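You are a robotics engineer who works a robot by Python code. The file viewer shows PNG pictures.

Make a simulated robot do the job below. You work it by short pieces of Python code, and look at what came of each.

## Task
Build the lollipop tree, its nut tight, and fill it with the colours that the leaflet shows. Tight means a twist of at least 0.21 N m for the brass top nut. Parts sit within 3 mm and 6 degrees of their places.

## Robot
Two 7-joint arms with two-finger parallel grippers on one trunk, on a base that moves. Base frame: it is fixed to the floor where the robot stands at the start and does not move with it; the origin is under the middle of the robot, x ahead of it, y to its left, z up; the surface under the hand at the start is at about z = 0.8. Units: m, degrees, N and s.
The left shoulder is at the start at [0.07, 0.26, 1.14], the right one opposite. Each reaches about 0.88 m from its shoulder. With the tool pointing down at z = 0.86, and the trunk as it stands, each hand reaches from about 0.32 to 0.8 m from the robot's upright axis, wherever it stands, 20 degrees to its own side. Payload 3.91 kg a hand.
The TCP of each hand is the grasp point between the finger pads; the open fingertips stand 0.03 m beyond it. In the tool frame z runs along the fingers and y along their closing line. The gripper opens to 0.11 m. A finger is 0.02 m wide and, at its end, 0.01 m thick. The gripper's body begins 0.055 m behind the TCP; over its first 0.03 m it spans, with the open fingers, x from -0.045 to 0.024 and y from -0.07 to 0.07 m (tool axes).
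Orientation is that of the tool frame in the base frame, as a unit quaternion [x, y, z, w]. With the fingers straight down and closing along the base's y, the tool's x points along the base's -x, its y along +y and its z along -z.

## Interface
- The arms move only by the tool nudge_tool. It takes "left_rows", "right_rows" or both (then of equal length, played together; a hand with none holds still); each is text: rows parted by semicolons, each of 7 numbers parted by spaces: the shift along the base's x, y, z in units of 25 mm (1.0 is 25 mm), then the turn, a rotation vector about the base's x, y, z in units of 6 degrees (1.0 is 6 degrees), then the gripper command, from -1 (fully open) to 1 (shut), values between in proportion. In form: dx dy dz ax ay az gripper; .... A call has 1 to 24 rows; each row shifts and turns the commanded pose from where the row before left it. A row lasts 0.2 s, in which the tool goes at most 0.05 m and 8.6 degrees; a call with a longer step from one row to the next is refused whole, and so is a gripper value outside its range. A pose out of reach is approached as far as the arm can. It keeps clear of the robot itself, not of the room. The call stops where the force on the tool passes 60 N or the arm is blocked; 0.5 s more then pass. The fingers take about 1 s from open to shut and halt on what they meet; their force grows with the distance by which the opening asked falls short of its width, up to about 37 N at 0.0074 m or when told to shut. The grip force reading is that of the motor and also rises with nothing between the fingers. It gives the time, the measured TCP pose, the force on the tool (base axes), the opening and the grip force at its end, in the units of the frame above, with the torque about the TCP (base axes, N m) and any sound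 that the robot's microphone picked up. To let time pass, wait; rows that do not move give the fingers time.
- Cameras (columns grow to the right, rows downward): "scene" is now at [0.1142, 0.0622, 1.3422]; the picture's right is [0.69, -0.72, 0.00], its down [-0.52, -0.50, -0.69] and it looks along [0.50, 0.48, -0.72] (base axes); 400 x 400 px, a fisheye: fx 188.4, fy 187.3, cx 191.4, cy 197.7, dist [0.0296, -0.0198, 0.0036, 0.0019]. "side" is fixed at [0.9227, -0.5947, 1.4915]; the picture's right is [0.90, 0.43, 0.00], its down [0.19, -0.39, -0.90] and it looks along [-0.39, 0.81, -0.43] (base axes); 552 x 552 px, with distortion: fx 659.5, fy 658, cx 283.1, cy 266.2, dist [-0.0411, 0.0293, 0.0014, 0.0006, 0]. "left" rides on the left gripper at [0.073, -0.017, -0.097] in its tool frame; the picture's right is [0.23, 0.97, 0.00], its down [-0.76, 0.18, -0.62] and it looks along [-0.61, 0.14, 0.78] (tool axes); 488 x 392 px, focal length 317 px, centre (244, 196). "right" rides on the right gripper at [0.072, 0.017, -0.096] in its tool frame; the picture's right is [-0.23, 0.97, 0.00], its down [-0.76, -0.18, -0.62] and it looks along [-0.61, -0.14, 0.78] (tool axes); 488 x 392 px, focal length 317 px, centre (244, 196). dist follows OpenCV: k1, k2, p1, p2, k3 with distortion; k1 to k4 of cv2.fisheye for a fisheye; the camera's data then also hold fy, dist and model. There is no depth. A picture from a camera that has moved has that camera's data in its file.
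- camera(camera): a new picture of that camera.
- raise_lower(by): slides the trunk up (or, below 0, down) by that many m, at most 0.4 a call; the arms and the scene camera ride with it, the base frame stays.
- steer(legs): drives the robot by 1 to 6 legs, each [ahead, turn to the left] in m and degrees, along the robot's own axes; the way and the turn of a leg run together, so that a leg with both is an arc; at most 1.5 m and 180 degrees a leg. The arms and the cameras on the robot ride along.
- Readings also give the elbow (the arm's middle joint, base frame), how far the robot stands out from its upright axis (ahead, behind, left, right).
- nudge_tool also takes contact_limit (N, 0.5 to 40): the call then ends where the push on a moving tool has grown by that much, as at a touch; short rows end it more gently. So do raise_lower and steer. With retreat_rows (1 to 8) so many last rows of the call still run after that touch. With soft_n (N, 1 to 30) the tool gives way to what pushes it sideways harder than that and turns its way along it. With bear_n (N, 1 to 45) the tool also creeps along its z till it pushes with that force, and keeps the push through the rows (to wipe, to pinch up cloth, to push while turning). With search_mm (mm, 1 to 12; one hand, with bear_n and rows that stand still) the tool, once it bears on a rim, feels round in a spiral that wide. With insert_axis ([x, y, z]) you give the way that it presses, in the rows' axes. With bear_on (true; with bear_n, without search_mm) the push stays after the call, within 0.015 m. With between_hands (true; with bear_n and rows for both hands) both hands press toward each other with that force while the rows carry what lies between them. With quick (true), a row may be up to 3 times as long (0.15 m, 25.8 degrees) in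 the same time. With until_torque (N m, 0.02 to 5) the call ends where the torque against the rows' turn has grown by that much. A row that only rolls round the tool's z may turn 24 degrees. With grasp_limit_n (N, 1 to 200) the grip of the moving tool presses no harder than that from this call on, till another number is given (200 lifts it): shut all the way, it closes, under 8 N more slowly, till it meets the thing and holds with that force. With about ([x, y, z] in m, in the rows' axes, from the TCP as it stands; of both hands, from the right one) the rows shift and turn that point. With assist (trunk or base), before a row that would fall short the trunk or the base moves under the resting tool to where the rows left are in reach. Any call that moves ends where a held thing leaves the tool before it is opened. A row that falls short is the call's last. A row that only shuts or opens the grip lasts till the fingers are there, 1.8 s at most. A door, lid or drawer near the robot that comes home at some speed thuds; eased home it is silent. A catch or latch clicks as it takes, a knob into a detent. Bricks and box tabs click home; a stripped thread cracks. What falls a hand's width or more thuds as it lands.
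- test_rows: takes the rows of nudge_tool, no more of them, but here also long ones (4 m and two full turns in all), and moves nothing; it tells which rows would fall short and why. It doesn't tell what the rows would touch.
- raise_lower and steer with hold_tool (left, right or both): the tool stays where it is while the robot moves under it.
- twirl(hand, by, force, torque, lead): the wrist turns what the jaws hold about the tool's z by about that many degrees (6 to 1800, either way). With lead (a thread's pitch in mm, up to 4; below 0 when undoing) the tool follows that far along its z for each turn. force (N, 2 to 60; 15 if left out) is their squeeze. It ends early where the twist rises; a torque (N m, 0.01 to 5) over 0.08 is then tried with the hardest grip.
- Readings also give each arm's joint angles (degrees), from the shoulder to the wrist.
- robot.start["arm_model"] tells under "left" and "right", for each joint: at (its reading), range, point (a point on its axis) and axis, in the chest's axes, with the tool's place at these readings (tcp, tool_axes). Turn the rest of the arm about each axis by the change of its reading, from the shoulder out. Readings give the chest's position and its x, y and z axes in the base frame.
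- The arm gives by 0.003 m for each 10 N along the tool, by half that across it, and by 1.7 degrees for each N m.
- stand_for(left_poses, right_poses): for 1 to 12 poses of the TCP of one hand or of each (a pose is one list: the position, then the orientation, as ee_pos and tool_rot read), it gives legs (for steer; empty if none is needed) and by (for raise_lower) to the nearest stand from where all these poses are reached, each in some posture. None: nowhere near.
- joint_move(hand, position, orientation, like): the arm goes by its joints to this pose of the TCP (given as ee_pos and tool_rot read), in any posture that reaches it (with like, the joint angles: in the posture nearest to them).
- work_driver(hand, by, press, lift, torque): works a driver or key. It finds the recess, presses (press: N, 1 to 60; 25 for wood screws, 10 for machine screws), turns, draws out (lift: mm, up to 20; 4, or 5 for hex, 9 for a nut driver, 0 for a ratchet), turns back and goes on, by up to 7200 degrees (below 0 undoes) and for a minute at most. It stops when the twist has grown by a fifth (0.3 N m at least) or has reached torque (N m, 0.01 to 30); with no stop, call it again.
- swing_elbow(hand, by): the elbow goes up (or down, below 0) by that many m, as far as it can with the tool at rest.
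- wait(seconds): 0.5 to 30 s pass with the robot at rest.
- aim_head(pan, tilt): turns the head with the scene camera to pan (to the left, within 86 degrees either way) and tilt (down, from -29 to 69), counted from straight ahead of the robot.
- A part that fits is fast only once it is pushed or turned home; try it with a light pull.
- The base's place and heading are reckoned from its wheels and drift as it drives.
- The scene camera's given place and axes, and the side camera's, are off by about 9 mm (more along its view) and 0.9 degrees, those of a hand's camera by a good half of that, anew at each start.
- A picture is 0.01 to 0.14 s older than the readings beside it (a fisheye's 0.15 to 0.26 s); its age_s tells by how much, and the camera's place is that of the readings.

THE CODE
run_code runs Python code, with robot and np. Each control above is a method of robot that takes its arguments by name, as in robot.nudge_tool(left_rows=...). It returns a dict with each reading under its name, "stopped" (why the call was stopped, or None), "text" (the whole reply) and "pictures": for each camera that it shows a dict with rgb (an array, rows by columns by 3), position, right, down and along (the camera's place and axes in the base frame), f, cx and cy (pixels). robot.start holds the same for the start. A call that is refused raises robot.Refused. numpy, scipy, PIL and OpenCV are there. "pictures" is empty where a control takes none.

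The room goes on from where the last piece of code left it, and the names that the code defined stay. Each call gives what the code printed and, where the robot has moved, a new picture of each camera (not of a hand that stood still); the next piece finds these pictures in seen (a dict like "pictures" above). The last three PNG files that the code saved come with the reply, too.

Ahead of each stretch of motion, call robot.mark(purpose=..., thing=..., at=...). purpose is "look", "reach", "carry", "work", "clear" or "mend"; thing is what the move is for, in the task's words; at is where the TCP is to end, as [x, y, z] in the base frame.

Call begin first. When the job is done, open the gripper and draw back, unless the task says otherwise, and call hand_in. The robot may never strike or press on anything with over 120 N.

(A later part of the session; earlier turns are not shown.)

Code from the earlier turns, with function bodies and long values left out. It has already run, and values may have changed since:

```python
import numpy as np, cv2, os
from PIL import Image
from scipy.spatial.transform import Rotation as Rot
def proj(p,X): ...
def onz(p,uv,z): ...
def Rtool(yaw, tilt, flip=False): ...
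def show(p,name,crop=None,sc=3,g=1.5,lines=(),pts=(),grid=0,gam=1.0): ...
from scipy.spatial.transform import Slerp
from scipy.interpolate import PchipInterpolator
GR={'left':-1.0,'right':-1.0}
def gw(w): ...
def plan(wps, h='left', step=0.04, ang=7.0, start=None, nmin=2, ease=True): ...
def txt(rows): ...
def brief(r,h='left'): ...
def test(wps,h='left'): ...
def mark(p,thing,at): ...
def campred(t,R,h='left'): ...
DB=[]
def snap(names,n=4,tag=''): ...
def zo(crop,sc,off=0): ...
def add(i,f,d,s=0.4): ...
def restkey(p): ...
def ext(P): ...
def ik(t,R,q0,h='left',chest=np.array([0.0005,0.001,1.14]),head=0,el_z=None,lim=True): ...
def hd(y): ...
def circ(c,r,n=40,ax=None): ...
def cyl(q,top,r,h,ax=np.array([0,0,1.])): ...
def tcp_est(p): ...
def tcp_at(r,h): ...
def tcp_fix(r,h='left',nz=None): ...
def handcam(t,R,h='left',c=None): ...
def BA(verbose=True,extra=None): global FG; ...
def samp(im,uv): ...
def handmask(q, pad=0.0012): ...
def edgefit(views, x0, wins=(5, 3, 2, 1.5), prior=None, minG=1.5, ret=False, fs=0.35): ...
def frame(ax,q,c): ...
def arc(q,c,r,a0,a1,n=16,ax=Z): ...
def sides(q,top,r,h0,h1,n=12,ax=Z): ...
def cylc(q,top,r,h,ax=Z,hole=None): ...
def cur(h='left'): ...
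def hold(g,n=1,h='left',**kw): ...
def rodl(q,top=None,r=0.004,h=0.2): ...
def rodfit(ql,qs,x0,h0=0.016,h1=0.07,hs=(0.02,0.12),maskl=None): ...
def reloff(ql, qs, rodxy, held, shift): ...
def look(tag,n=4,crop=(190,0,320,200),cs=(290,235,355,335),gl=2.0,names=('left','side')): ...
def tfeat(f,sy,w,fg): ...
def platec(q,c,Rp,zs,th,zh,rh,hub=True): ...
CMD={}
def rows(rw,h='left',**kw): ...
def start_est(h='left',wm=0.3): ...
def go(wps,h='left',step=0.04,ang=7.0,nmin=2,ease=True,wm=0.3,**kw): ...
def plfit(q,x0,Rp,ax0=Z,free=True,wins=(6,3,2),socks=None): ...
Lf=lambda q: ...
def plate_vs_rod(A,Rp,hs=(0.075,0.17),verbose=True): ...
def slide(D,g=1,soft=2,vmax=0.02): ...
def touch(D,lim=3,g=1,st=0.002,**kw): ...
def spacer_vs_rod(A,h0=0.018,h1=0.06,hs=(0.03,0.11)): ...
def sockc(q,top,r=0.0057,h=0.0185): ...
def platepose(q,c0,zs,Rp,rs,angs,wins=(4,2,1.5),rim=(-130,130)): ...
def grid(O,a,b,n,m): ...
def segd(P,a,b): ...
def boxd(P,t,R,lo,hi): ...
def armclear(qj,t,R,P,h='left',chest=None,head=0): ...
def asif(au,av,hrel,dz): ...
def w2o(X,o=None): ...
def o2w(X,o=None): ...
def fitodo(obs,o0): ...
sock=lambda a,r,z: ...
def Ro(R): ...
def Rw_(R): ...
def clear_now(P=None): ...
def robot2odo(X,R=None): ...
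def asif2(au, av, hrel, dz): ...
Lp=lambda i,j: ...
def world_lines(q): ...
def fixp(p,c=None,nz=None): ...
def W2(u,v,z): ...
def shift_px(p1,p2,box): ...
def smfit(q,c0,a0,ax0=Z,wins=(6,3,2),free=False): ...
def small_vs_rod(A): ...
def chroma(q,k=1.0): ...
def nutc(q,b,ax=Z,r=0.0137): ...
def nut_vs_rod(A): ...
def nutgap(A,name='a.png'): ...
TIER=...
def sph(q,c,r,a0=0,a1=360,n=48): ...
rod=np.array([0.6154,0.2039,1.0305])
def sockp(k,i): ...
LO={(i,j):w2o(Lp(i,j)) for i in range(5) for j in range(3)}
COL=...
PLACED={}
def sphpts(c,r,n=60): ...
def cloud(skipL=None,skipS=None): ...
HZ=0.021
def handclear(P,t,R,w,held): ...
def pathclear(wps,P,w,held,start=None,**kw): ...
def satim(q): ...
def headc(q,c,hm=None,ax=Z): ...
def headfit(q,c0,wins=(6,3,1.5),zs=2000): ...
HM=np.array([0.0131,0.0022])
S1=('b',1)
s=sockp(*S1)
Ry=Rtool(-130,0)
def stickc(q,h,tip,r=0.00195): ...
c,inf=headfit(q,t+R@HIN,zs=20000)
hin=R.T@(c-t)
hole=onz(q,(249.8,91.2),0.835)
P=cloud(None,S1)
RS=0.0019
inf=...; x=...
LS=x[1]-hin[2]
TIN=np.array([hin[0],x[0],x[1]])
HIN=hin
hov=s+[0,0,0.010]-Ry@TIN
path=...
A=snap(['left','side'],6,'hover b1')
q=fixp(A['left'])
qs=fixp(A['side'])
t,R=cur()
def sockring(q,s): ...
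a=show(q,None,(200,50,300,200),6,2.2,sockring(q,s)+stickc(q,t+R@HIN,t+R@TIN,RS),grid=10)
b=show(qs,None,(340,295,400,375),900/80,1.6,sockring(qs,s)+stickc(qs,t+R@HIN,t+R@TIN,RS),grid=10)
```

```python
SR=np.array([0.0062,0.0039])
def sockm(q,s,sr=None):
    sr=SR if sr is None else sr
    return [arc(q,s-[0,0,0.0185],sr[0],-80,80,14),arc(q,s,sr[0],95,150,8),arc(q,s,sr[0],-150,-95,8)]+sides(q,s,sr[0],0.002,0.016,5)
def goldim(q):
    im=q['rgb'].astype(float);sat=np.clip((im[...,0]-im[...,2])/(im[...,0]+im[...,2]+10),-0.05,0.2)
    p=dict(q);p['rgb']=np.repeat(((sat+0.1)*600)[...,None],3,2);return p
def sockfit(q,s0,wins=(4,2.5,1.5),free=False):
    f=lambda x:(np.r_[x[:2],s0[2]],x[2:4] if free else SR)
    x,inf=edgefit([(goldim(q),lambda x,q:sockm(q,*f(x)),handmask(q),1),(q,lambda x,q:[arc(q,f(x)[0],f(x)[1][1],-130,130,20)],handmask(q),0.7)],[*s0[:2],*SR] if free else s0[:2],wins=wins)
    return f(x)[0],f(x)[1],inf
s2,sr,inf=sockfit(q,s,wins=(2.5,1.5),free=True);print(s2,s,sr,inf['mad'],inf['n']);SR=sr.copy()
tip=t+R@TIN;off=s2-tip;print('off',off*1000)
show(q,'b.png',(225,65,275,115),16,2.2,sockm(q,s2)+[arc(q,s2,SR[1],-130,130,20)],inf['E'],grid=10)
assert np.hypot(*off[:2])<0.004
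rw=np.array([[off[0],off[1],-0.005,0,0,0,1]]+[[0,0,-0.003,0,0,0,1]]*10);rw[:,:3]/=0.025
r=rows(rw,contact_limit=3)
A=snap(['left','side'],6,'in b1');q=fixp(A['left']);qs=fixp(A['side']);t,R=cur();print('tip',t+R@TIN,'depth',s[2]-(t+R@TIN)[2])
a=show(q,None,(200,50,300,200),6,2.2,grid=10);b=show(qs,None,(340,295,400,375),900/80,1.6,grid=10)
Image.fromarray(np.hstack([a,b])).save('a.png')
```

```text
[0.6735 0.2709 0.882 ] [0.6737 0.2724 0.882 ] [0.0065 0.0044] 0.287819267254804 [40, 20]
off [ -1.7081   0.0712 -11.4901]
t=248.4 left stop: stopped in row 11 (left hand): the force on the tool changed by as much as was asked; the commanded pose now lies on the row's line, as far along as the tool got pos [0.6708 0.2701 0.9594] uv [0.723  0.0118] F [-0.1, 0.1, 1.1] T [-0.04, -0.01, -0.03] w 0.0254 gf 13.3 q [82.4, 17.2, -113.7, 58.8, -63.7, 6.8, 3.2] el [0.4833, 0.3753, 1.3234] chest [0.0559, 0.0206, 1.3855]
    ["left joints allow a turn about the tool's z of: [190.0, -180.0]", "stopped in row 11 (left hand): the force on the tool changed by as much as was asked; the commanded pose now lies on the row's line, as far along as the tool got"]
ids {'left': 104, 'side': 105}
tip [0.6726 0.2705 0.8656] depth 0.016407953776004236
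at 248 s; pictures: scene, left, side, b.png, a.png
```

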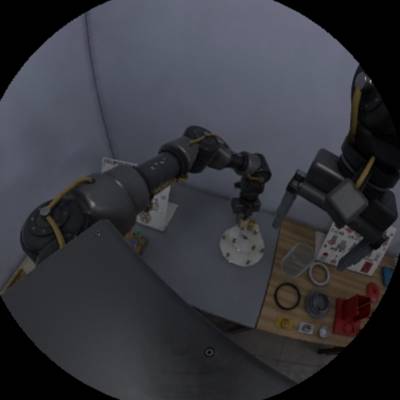

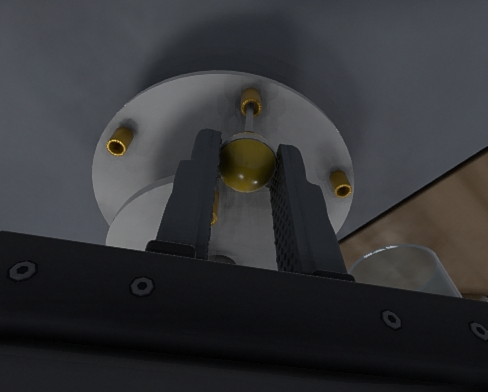

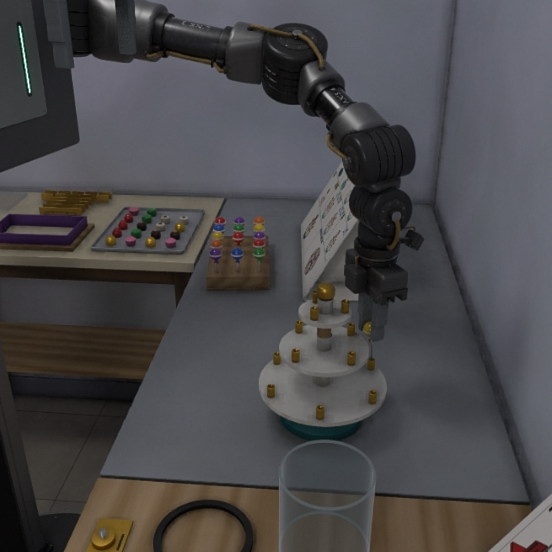

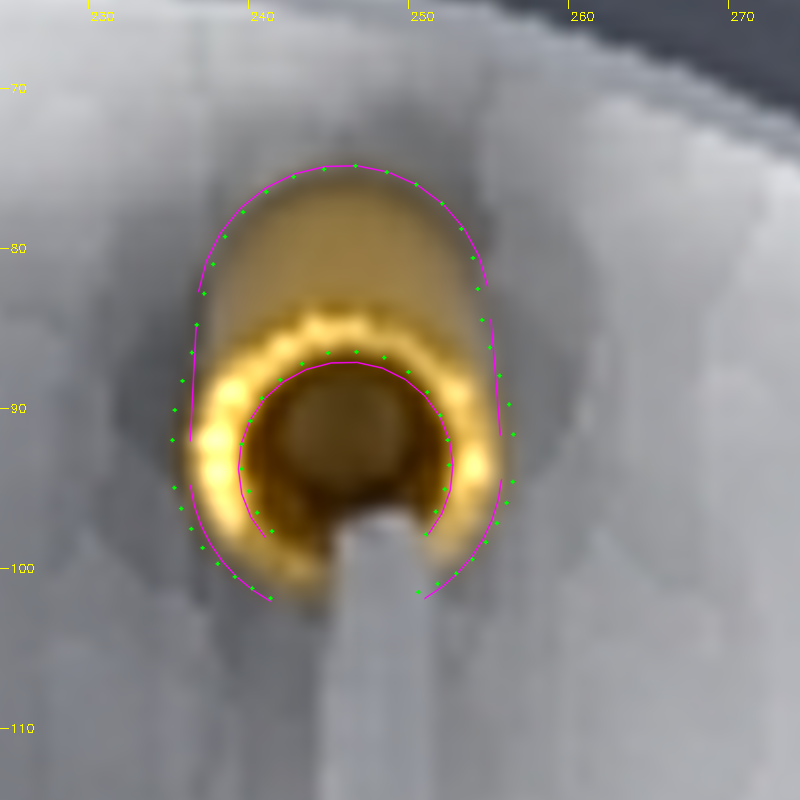

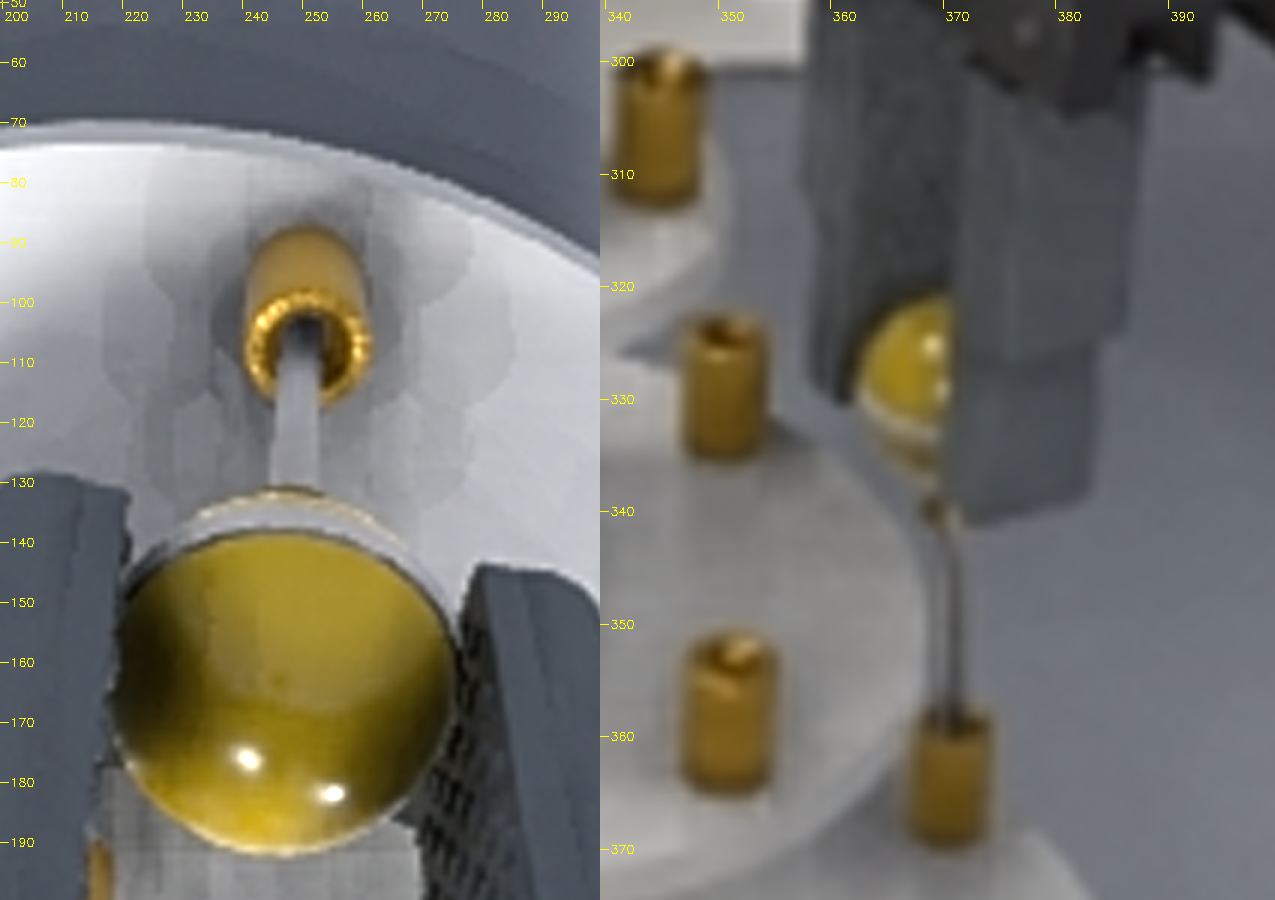

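```python
def sock3(q,s0):
    x,inf=edgefit([(goldim(q),lambda x,q:sockm(q,x),handmask(q),1)],s0,wins=(3,1.5),prior=lambda x:(x-s0)[:2]*0);return x
s_a,_,_=sockfit(q,s2);print('before',proj(q,s_a))
mark('work','yellow lollipop',t-[0,0,0.002])
r=touch(0.007,lim=8,st=0.001)
A=snap(['left','side'],6,'press b1');q=fixp(A['left']);qs=fixp(A['side']);t,R=cur();print('tip',t+R@TIN,'depth',s[2]-(t+R@TIN)[2])
s_b,_,_=sockfit(q,s2);print('after',proj(q,s_b))
print('head shift in side picture px',shift_px(DB[105],A['side'],(361,319,370,338)),'head in hand picture',shift_px(DB[104],A['left'],(222,130,274,195)))
a=show(q,None,(200,50,300,200),6,2.2,grid=10);b=show(qs,None,(340,295,400,375),900/80,1.6,grid=10)
Image.fromarray(np.hstack([a,b])).save('a.png')
```

```text
before [250.5794 108.5925]
t=250.1 left stop: stopped in row 6 (left hand): the force on the tool changed by as much as was asked; the commanded pose now lies on the row's line, as far along as the tool got pos [0.6708 0.2706 0.9594] uv [0.7232 0.0122] F [-0.8, -0.8, 0.8] T [-0.05, -0.04, 0.01] w 0.0254 gf 13.8 q [82.3, 17.2, -113.6, 58.5, -63.8, 6.9, 3.1] el [0.4833, 0.3753, 1.3234] chest [0.0561, 0.0206, 1.3855]
    ["left joints allow a turn about the tool's z of: [190.0, -180.0]", "stopped in row 6 (left hand): the force on the tool changed by as much as was asked; the commanded pose now lies on the row's line, as far along as the tool got"]
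ids {'left': 106, 'side': 107}
tip [0.6728 0.2716 0.865 ] depth 0.01700301260592163
after [249.8647 110.1643]
head shift in side picture px (array([ 0.5754, -0.2969], dtype=float32), 0.988) head in hand picture (array([-0.0399,  0.051 ], dtype=float32), 0.997)
at 250 s; pictures: scene, side, a.png
```

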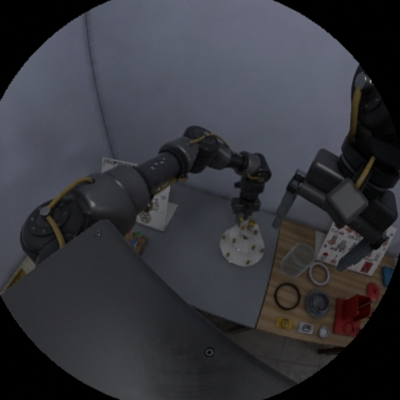

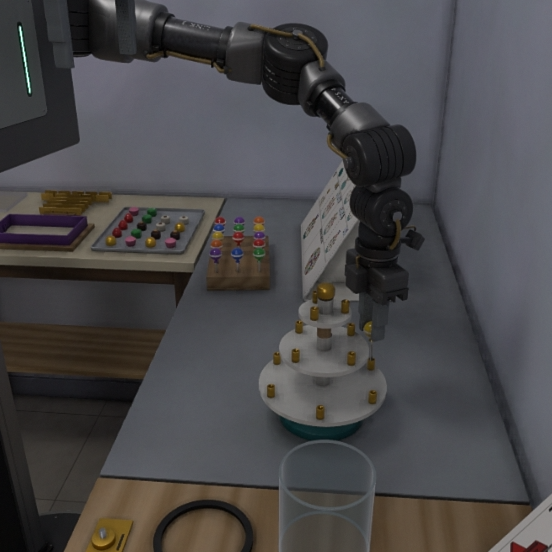

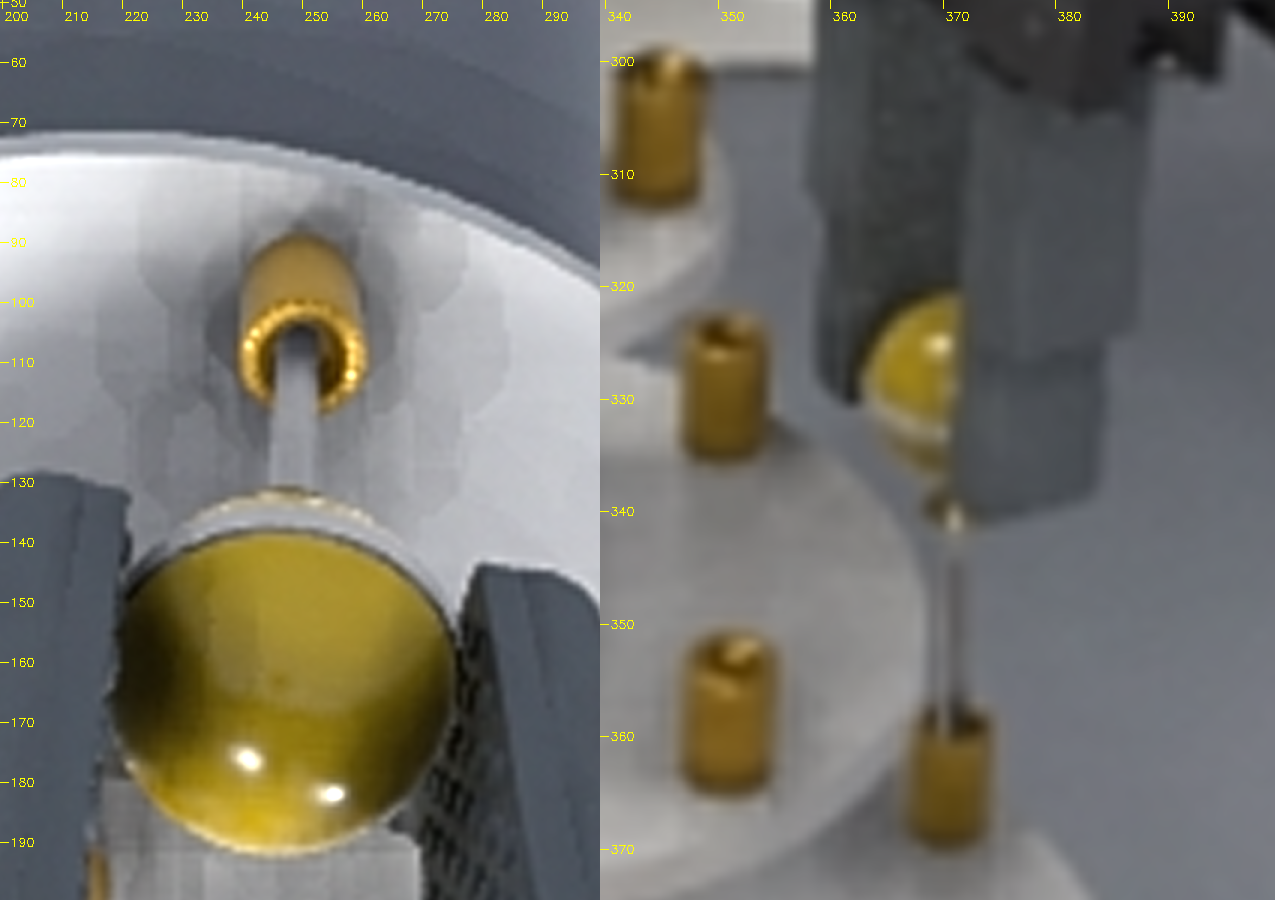

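```python
print(cur())
print(LO)
print(COL)
print(PLACED)
```

```text
(array([0.6704, 0.271 , 0.9598]), array([[ 0.6428,  0.7661, -0.0011],
       [ 0.7661, -0.6428, -0.0025],
       [-0.0026,  0.0008, -1.    ]]))
{(0, 0): array([0.2319, 0.522 , 0.881 ]), (0, 1): array([0.2744, 0.5441, 0.881 ]), (0, 2): array([0.3174, 0.5661, 0.881 ]), (1, 0): array([0.2106, 0.5634, 0.881 ]), (1, 2): array([0.2957, 0.609 , 0.881 ]), (2, 0): array([0.1891, 0.6066, 0.881 ]), (2, 1): array([0.2327, 0.6264, 0.881 ]), (2, 2): array([0.2764, 0.6495, 0.881 ]), (3, 0): array([0.1686, 0.6477, 0.881 ]), (3, 1): array([0.2117, 0.6686, 0.881 ]), (3, 2): array([0.2549, 0.6897, 0.881 ]), (4, 0): array([0.1484, 0.6881, 0.881 ]), (4, 1): array([0.1905, 0.7103, 0.881 ]), (4, 2): array([0.2333, 0.7324, 0.881 ])}
[['purple', 'blue', 'green'], ['orange', 'yellow', 'red'], ['yellow', 'red', 'purple'], ['blue', 'green', 'yellow'], ['red', 'purple', 'orange']]
{}
at 250 s; pictures: none, as the robot has not moved
```

```python
t,R=cur()
PLACED[('b',1)]=np.r_[sockp('b',1)[:2],0.938]
print(sockp('b',1),t+R[:,2]*HZ)
P=cloud(None,('b',1))
up=t+[0,0,0.075]
print(pathclear([(up,R,gw(0.036))],P,0.036,False))
mark('clear','yellow lollipop',up)
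r=hold(gw(0.036),1)
print(r['text'])
```

```text
[0.6737 0.2724 0.882 ] [0.6704 0.271  0.9388]
(np.float64(0.0085), [0.67, 0.271, 0.96])
t=251.1 left stop: None pos [0.6697 0.2713 0.9591] uv [0.7224 0.0133] F [0.4, 0.1, -0.6] T [0.01, -0.02, -0.01] w 0.0367 gf 0.0 q [82.3, 17.3, -113.6, 58.9, -63.6, 6.5, 3.3] el [0.4823, 0.3773, 1.3236] chest [0.0557, 0.0205, 1.3856]
    ["left joints allow a turn about the tool's z of: [190.0, -180.0]"]
clock: 251.1
left_ee_pos: [0.6697, 0.2713, 0.9591]
left_tool_rot: [0.907, 0.422, 0.001, 0.002]
left_contact_force: [0.4, 0.1, -0.6]
left_mean force: [0.02, 0.01, 0.57]
left_ft_torque: [0.01, -0.02, -0.01]
left_grip_width: 0.0367
left_finger_force: 0.0
left_joint angles: [82.3, 17.3, -113.6, 58.9, -63.6, 6.5, 3.3]
left_elbow: [0.4823, 0.3773, 1.3236]
right_ee_pos: [0.3728, 0.0403, 1.3987]
right_tool_rot: [-0.012, 1.0, 0.0, 0.0]
right_contact_force: [1.0, 0.7, 0.3]
right_mean force: [0.16, -0.04, 0.11]
right_ft_torque: [-0.01, -0.03, -0.01]
right_grip_width: 0.1101
right_finger_force: 0.0
right_joint angles: [131.5, 0.8, -76.3, 112.4, -83.7, 43.2, -150.7]
right_elbow: [0.4089, -0.2082, 1.6434]
left joints allow a turn about the tool's z of: [190.0, -180.0]
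trunk travel left (down, up): [-0.896, 0.044]
robot x, y, heading: [0.0586, 0.021, 1.8]
stands out: [0.678, 0.284, 0.428, 0.323]
chest position: [0.0557, 0.0205, 1.3856]
chest axes: [[0.9997, 0.0242, -0.0001], [-0.0242, 0.9997, 0.0], [0.0001, 0.0, 1.0]]
head pan, tilt: [44.0, 46.4]
at 251 s; pictures: scene, left, side
```

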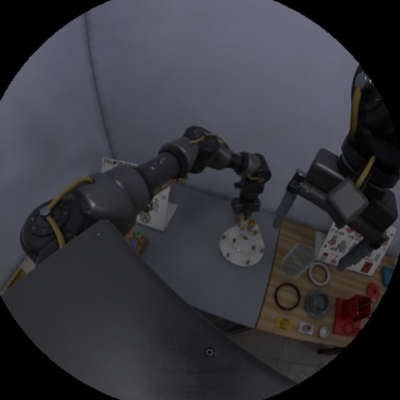

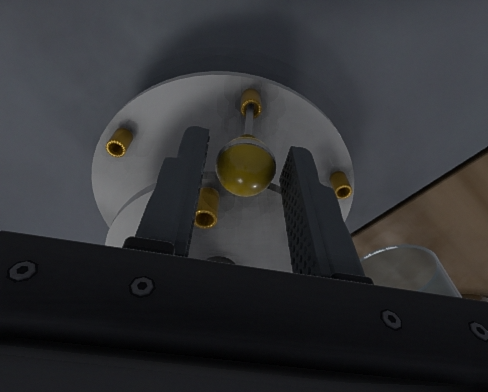

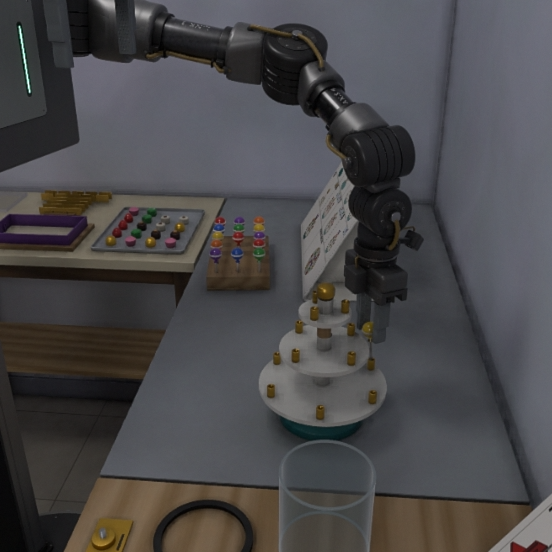

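```python
s=snap(['left','side'],4,'b1 released')
q=fixp(s['left'])
x,inf=headfit(q,PLACED[('b',1)],zs=20000);print(x,inf)
s2,_,inf=sockfit(q,sockp('b',1),wins=(2.5,1.5));print(s2,inf, (x-s2)*1000)
show(q,'a.png',(150,60,350,240),5,1.8,lines=headc(q,x))
```

```text
ids {'left': 108, 'side': 109}
[0.6729 0.2726 0.938 ] {'n': [26], 'mad': 0.477127884447468, 'E': [array([[274.4249, 173.9186],
       [273.1848, 176.6971],
       [271.5611, 179.3078],
       [269.2671, 181.3251],
       [267.1201, 183.5623],
       [258.5715, 186.7304],
       [255.5683, 186.8934],
       [252.6862, 187.4747],
       [249.7473, 187.4817],
       [246.5697, 189.2777],
       [243.9821, 186.5588],
       [240.5235, 187.6558],
       [230.2032, 180.8995],
       [226.0779, 176.2988],
       [225.4849, 173.0799],
       [221.5955, 168.1248],
       [221.7451, 153.9812],
       [223.4256, 151.6952],
       [225.7207, 149.8336],
       [229.122 , 145.5024],
       [241.467 , 136.5046],
       [244.8015, 136.4616],
       [248.0527, 136.4534],
       [251.2854, 134.558 ],
       [269.5548, 140.8342],
       [275.8569, 147.1765]])], 'sd': array([0.0002, 0.0001, 0.    ])}
[0.6735 0.2715 0.882 ] {'n': [40, 19], 'mad': 0.24229484809676222, 'E': [array([[240.6506,  96.5281],
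       [241.0358,  94.467 ],
       [241.745 ,  92.4973],
       [243.0452,  90.8127],
       [244.6526,  89.3735],
       [246.5858,  88.3699],
       [248.6772,  87.6921],
       [250.8815,  87.5583],
       [253.0466,  87.9435],
       [255.0457,  88.8024],
       [256.8211,  90.015 ],
       [258.2257,  91.6086],
       [259.2087,  93.4534],
       [259.8002,  95.4737],
       [262.0286, 109.878 ],
       [261.646 , 111.2873],
       [261.1211, 112.6526],
       [260.3974, 113.9096],
       [259.5527, 115.0709],
       [258.5554, 116.0955],
       [257.4315, 116.9681],
       [256.2007, 117.7218],
       [245.7225, 118.5447],
       [244.5864, 117.6467],
       [243.4309, 116.8448],
       [242.2612, 116.011 ],
       [241.2581, 114.966 ],
       [240.4563, 113.7484],
       [239.8128, 112.4227],
       [239.4051, 111.026 ],
       [239.1393, 107.7484],
       [239.3971, 105.4122],
       [239.8087, 103.1461],
       [240.2807, 100.9451],
       [240.4736,  98.7982],
       [261.9441, 106.6058],
       [261.3958, 104.3074],
       [260.7078, 102.0912],
       [259.986 ,  99.9429],
       [260.167 ,  97.7575]]), array([[245.6832, 113.9238],
       [243.0482, 111.5155],
       [243.3043, 109.7106],
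       [243.5033, 108.0476],
       [243.8079, 106.3306],
       [244.7653, 104.8258],
       [246.1208, 103.6316],
       [247.6979, 102.7155],
       [249.4288, 101.9901],
       [251.3306, 101.6957],
       [253.1861, 102.1812],
       [255.0077, 102.7654],
       [256.4495, 103.9964],
       [257.5364, 105.4943],
       [258.2258, 107.1715],
       [258.2525, 108.9512],
       [258.05  , 110.6527],
       [257.3681, 112.2089],
       [256.3756, 113.6023]])], 'sd': array([0.0001, 0.0001])} [-0.5825  1.0699 55.9998]
at 251 s; pictures: a.png
```

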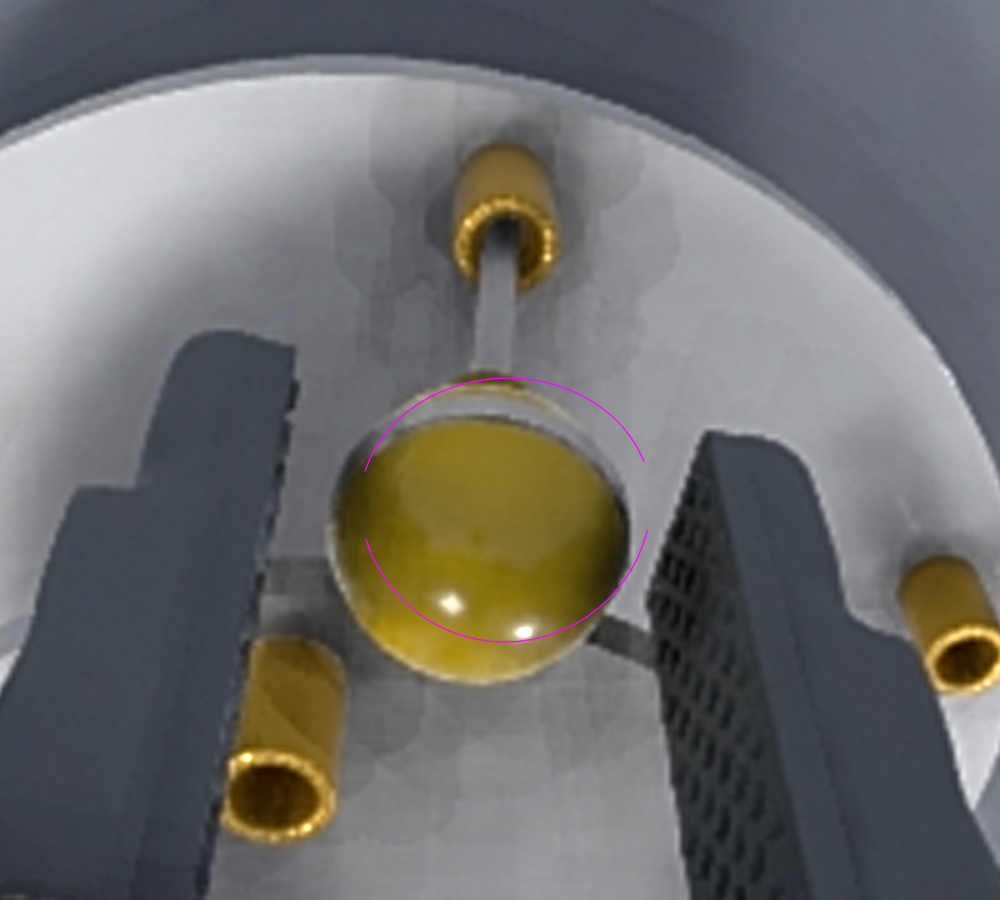

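```python
x,inf=headfit(q,PLACED[('b',1)]+[-0.003,-0.001,0],wins=(10,6,3,1.5),zs=20000);print(x,inf['n'],inf['mad'],(x-s2)*1000)
x2,inf=headfit(q,x,wins=(4,3,1.5),zs=1);print(x2,inf['n'],inf['mad'],(x2-s2)*1000)
show(q,'a.png',(150,60,350,240),5,1.8,lines=headc(q,x2))
qs=fixp(s['side'])
show(qs,'b.png',(240,270,420,450),6,1.8,lines=[sph(qs,x2,0.013,-180,180,40)])
print(HM)
```

```text
[0.6683 0.27   0.938 ] [36] 0.2502461717804594 [-5.2044 -1.4876 56.001 ]
[0.6704 0.273  0.943 ] [44] 0.20773261309014984 [-3.0773  1.4808 61.0311]
[0.0131 0.0022]
at 251 s; pictures: a.png, b.png
```

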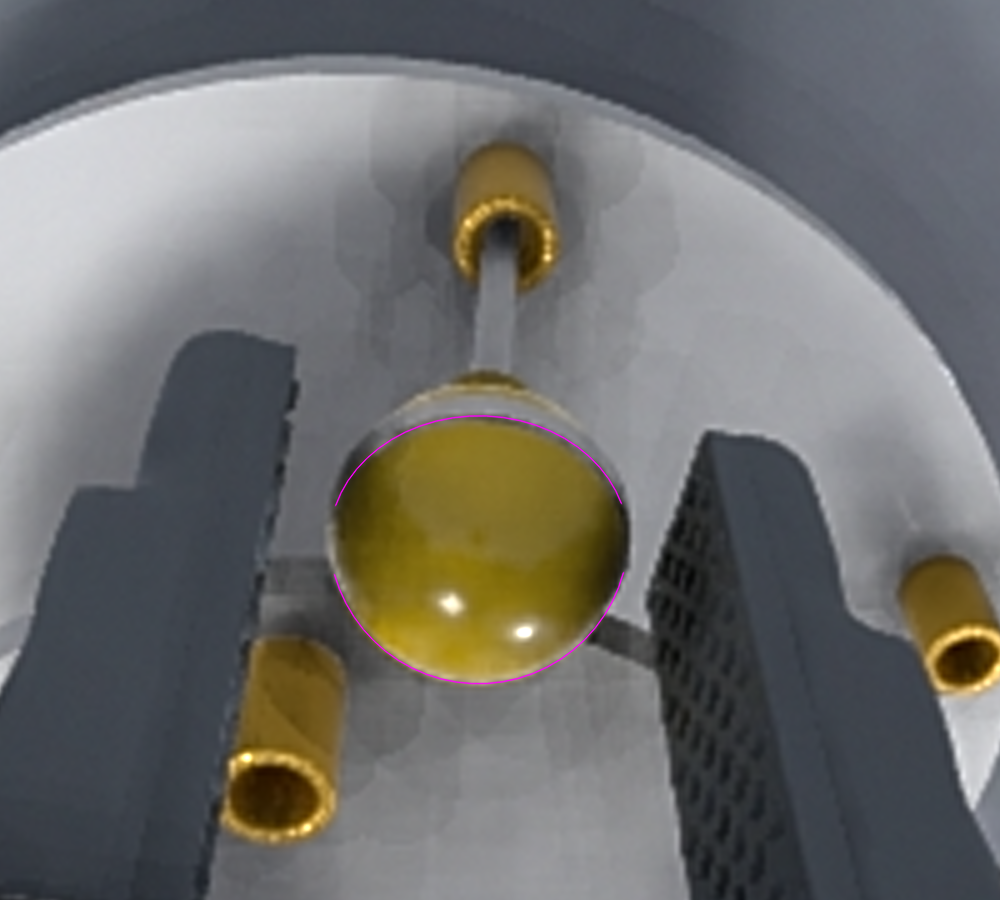

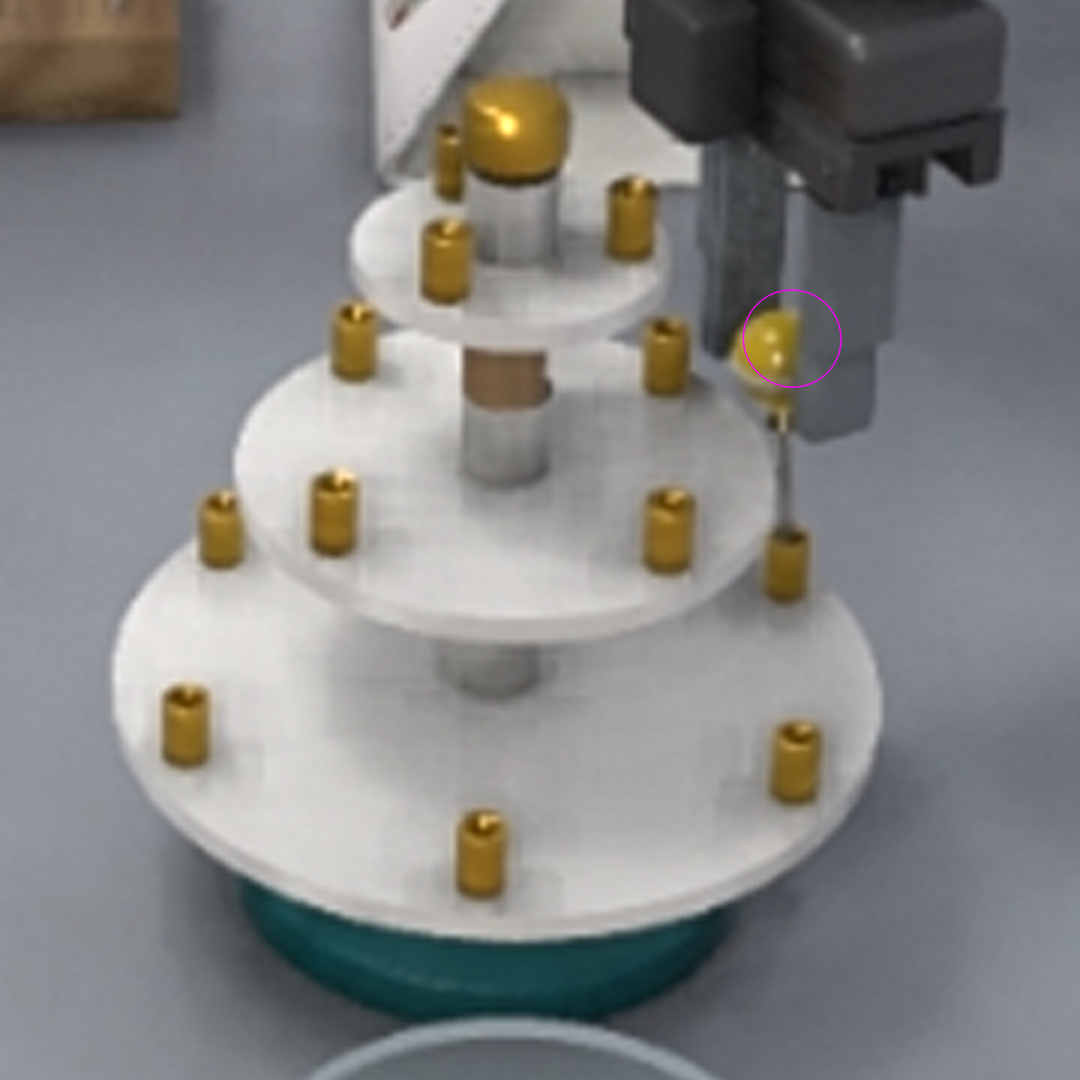

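```python
PLACED[('b',1)]=x.copy()
print(TIER)
def visible(s,yaw,dz=0.010):
    R=Rtool(yaw,0);t=s+[0,0,dz]-R@np.array([0.001,0.001,0.0948]);c=t+R@np.array([0.073,-0.017,-0.097])
    m=1
    for k,T_ in TIER.items():
        if T_['z']>s[2]:
            for z in(T_['z'],T_['z']-0.007):
                p=c+(s-c)*(c[2]-z)/(c[2]-s[2]);m=min(m,np.linalg.norm(p[:2]-rod[:2])-T_['R'])
    return round(m,4)
for k,i,yaws in [('b',4,(-130,-310,50,20)),('b',5,(-70,-250)),('b',0,(-10,-190)),('b',2,(-70,)),('b',3,(-10,))]:
    s=sockp(k,i)
    for yw in yaws:
        R=Rtool(yw,0);tt=s+[0,0,-0.018]-R@np.array([0.001,0.001,0.0948])
        print(k,i,yw,'vis',visible(s,yw),'clear',round(handclear(cloud(None,(k,i)),tt,R,0.036,False),4))
def testy(pts):
    # pts: list of (pos,yaw), yaw unwrapped
    t,R=cur();y=YAW;rw=[]
    for p,yw in pts:
        n=max(1,int(np.ceil(abs(yw-y)/60)))
        for k in range(n): rw.append(np.r_[(p-t)/n/0.025,0,0,(yw-y)/n/6,GR['left']])
        t,y=np.array(p),yw
    print(robot.test_rows(left_rows=txt(rw))['text'])
YAW=-130
t,R=cur()
g=LO[(1,2)]+[0,0,0.021]
for py,k,i,yw in [(-197.6,'b',0,-190),(-197.6,'b',5,-250),(-197.6,'b',4,-310),(-17.6,'b',4,50),(-17.6,'b',4,30),(-17.6,'b',3,-10)]:
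    s=sockp(k,i);print('---',py,k,i,yw)
    testy([(t+[0,0,0.08],-130),(g+[0,0,0.12],py),(g,py),(g+[0,0,0.12],py),(s+[0,0,0.2],yw),(s+[0,0,0.075],yw)])
```

```text
{'b': {'z': 0.8635, 'R': 0.1023, 'r': 0.09, 'a': -10.4, 'n': 6}, 'm': {'z': 0.9285, 'R': 0.0704, 'r': 0.059, 'a': 65.2, 'n': 4}, 't': {'z': 0.9937, 'R': 0.0402, 'r': 0.03, 'a': 19.0, 'n': 3}}
b 4 -130 vis 0.0032 clear 0.0124
b 4 -310 vis 0.0337 clear 0.0107
b 4 50 vis 0.0337 clear 0.0107
b 4 20 vis 0.0337 clear 0.0003
b 5 -70 vis 0.0032 clear 0.0124
b 5 -250 vis 0.0337 clear 0.0107
b 0 -10 vis 0.0032 clear 0.0124
b 0 -190 vis 0.0337 clear 0.0107
b 2 -70 vis 0.0337 clear 0.0107
b 3 -10 vis 0.0337 clear 0.0107
--- -197.6 b 0 -190
every row is in reach
--- -197.6 b 5 -250
every row is in reach
--- -197.6 b 4 -310
every row is in reach
--- -17.6 b 4 50
left hand would fall short: row 6, 7, 8 (row 6: joint 7 at its end (1 is at the shoulder); short by 0.02 m and 2.0 degrees; another posture of the arm reaches the last pose; with assist the robot looks for a place from which the rows are in reach)
--- -17.6 b 4 30
left hand would fall short: row 6, 7 (row 6: joint 5, 7 at its end (1 is at the shoulder); short by 0.249 m and 21.0 degrees; another posture of the arm reaches the last pose; with assist the robot looks for a place from which the rows are in reach)
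--- -17.6 b 3 -10
every row is in reach
at 251 s; pictures: scene, side
```

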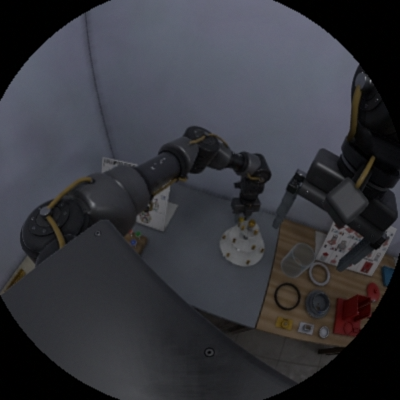

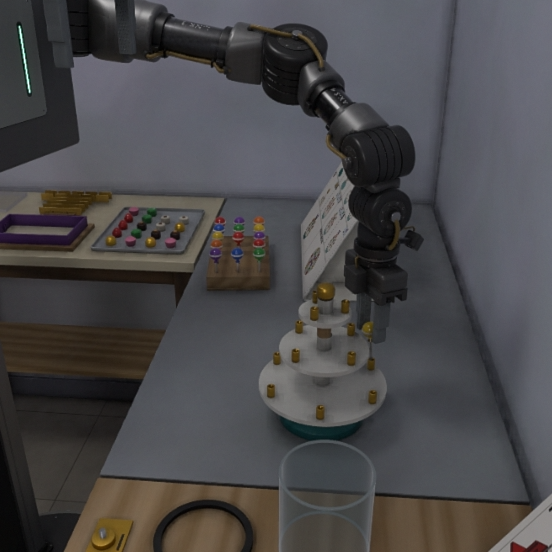

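```python
from scipy.interpolate import CubicHermiteSpline
def plan2(wps,start=None,ang=7.5):
    # wps: (pos,yaw,step); smooth, slow where step is small, at rest at both ends
    t,R=start if start is not None else start_est('left')
    Ps=np.array([t]+[w[0] for w in wps]);Rs=Rot.from_matrix(np.array([R]+[Rtool(w[1],0) for w in wps]))
    d=[max(np.linalg.norm(Ps[i+1]-Ps[i])/wps[i][2],np.degrees((Rs[i+1]*Rs[i].inv()).magnitude())/ang,0.3) for i in range(len(wps))]
    s=np.r_[0,np.cumsum(d)];D=PchipInterpolator(s,Ps).derivative()(s) if len(s)>2 else np.zeros_like(Ps)
    D[0]=0.3*(Ps[1]-Ps[0])/d[0];D[-1]=0.2*(Ps[-1]-Ps[-2])/d[-1]
    f=CubicHermiteSpline(s,Ps,D);sl=Slerp(s,Rs);n=int(np.ceil(s[-1]))
    while True:
        ss=np.minimum(np.linspace(0,s[-1],n+1),s[-1]);X=f(ss);RR_=sl(ss)
        dX=np.diff(X,axis=0);dR=(RR_[1:]*RR_[:-1].inv()).as_rotvec(degrees=True)
        if np.linalg.norm(dX,axis=1).max()<0.0495 and np.linalg.norm(dR,axis=1).max()<8.5: break
        n+=1
    sf=np.linspace(0,s[-1],n*6+1)
    return np.c_[dX/0.025,dR/6,np.full(n,GR['left'])],(t,R),f(sf),sl(sf)
def chk(wps,P,w,held,start=None,tst=True):
    rw,st,X,Rs=plan2(wps,start);ds=np.array([handclear(P,x,R.as_matrix(),w,held) for x,R in zip(X,Rs)])
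    print('rows',len(rw),'clear per row mm',[int(ds[i*6:i*6+7].min()*1000) for i in range(len(rw))])
    if tst and start is None: print(robot.test_rows(left_rows=txt(rw[:24].round(4)))['text'])
    return ds.min()
def go2(wps,**kw):
    rw,st,X,Rs=plan2(wps);CMD['left']=list(st);r=rows(rw,**kw)
    t,R=cur();print('    err mm',((t-X[-1])*1000).round(1),'deg',(Rot.from_matrix(R)*Rs[-1].inv()).as_rotvec(degrees=True).round(2));return r
def gpos(ij,py): return LO[ij]-Rtool(py,0)@np.array([0.001,0.0,HZ])
ij=(1,2);py=-107.6
t,R=cur();g=gpos(ij,py)
path=[(t+[0,0,0.05],-130,0.022),(np.r_[t[:2]+[-0.01,0.025],1.07],-128,0.035),(W2(0.52,0.25,1.07),-120,0.045),(np.r_[g[:2]+[0.015,-0.03],0.99],py,0.045),(g+[0,0,0.04],py,0.03),(g,py,0.014)]
print(W2(0.52,0.25,1.07),g)
chk(path,cloud(ij,('b',1)),0.036,False)
```

```text
[0.4063 0.4127 1.07  ] [0.2954 0.608  0.902 ]
rows 23 clear per row mm [8, 14, 22, 38, 53, 66, 69, 72, 87, 116, 153, 177, 180, 149, 118, 93, 74, 54, 35, 22, 13, 11, 11]
every row is in reach
at 251 s; pictures: scene, side
```

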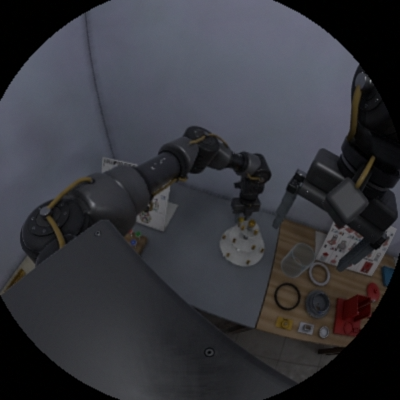

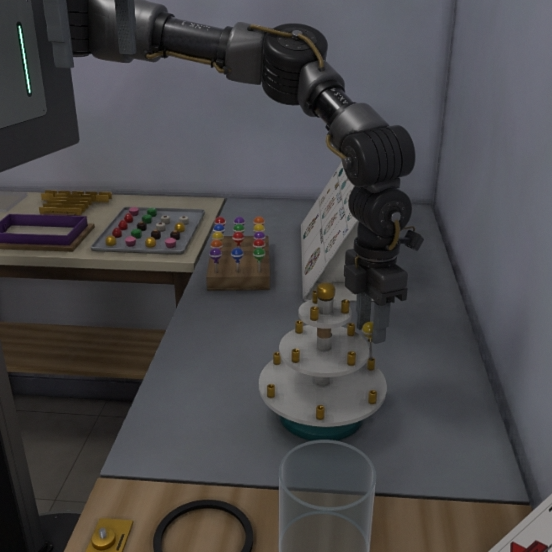

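```python
mark('clear','yellow lollipop',t+[0,0,0.06])
go2([(t+[0,0,0.06],-130,0.02)])
t1,_=cur()
path=[(np.r_[t1[:2]+[-0.02,0.03],1.07],-128,0.035),(W2(0.52,0.25,1.06),-120,0.045),(np.r_[g[:2]+[0.015,-0.03],0.99],py,0.045),(g+[0,0,0.04],py,0.03),(g,py,0.013)]
assert chk(path,cloud(ij,None),0.036,False)>0.006
mark('reach','red lollipop',g)
go2(path)
s=snap(['left'],4,'pre red');q=fixp(s['left'])
x,inf=headfit(q,LO[ij],wins=(10,6,3,1.5),zs=20000);t,R=cur();print(x,inf['n'],inf['mad'],'in tool',(R.T@(x-t)*1000).round(1))
show(q,'a.png',(140,40,360,240),4,1.8,lines=headc(q,x))
```

```text
t=252.3 left stop: None pos [0.6711 0.27   1.0211] uv [0.7233 0.0116] F [-0.5, -0.2, 0.7] T [0.0, -0.02, -0.01] w 0.0367 gf 0.1 q [88.2, 19.5, -110.9, 65.1, -69.7, 7.2, 5.9] el [0.484, 0.3903, 1.3645] chest [0.0559, 0.0205, 1.3856]
    ["left joints allow a turn about the tool's z of: [190.0, -170.0]"]
    err mm [ 1.5 -1.   1. ] deg [ 0.2  -0.16  0.05]
rows 19 clear per row mm [38, 48, 66, 69, 77, 98, 132, 171, 174, 151, 118, 93, 76, 55, 35, 21, 12, 11, 11]
every row is in reach
t=256.4 left stop: None pos [0.2951 0.6069 0.9009] uv [0.493  0.4608] F [0.7, -0.3, -0.5] T [-0.03, -0.01, 0.0] w 0.0367 gf 0.0 q [77.0, 84.8, -130.4, 103.3, -37.8, -12.0, -5.7] el [0.1644, 0.6573, 1.3507] chest [0.0558, 0.021, 1.3852]
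    ["left joints allow a turn about the tool's z of: [160.0, -180.0]"]
    err mm [-0.3 -1.1 -1.1] deg [0.18 0.14 0.19]
ids {'left': 110}
[0.2968 0.6094 0.881 ] [50] 0.23365544024432608 in tool [ 2.4  1.2 20.3]
at 256 s; pictures: scene, left, side, a.png
```

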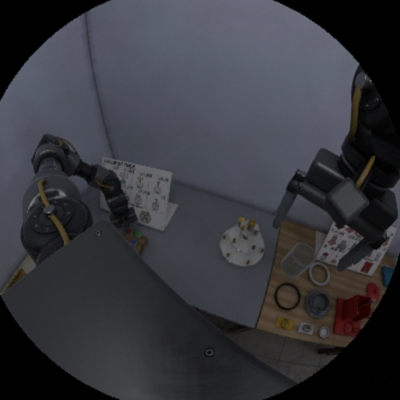

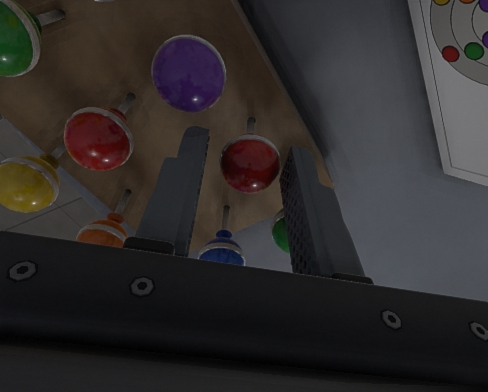

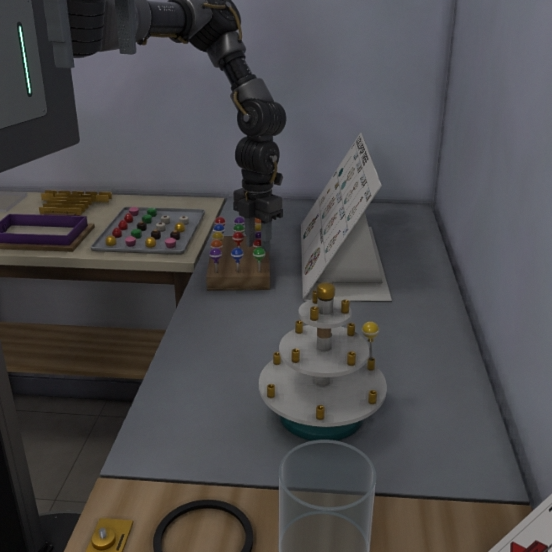

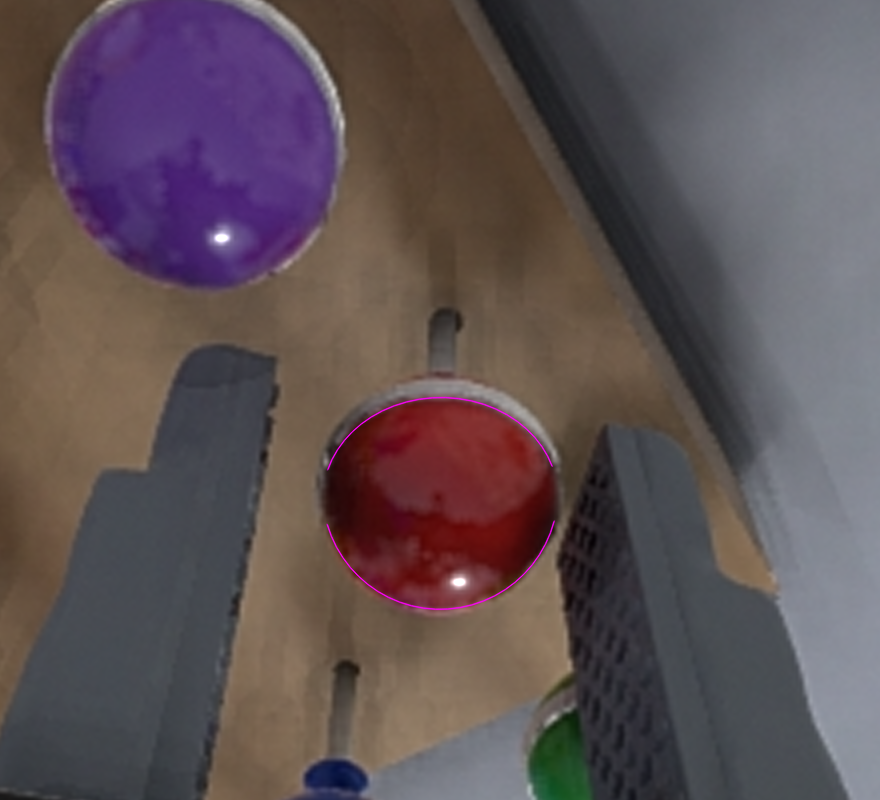

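```python
r=hold(1,1,grasp_limit_n=15)
s=snap(['left'],4,'grip red');q=fixp(s['left'])
x,inf=headfit(q,x,wins=(6,3,1.5),zs=20000);t,R=cur();hin=R.T@(x-t);print(x,inf['n'],inf['mad'],'in tool',(hin*1000).round(1))
show(q,'a.png',(140,40,360,240),4,1.8,lines=headc(q,x))
S=('b',4);yw=-130;sp=sockp(*S);Ry=Rtool(yw,0)
hov=sp+[0,0,0.010]-Ry@np.r_[hin[0],0.001,hin[2]+LS]
path=[(t+[0,0,0.035],py,0.016),(t+[0,0,0.105],py,0.033),(np.r_[t[:2]+[0.03,-0.08],1.05],py-3,0.045),(np.r_[hov[:2]+[-0.05,0.05],1.06],yw+2,0.045),(hov+[0,0,0.035],yw,0.028),(hov,yw,0.014)]
chk(path,cloud(ij,S),0.027,True)
```

```text
t=257.6 left stop: None pos [0.2955 0.6065 0.9012] uv [0.4932 0.4603] F [0.9, -0.5, -0.2] T [-0.05, -0.03, 0.01] w 0.0256 gf 12.9 q [76.9, 85.1, -130.3, 103.3, -37.3, -11.5, -6.2] el [0.1611, 0.6585, 1.3546] chest [0.0557, 0.0207, 1.3852]
    ["left joints allow a turn about the tool's z of: [160.0, -170.0]"]
ids {'left': 111}
[0.2958 0.6103 0.881 ] [37] 0.18711083854930488 in tool [ 2.9 -0.1 20.1]
rows 22 clear per row mm [11, 11, 18, 31, 32, 43, 49, 71, 98, 135, 176, 157, 122, 92, 70, 56, 43, 28, 20, 20, 20, 20]
every row is in reach
at 258 s; pictures: scene, left, side, a.png
```

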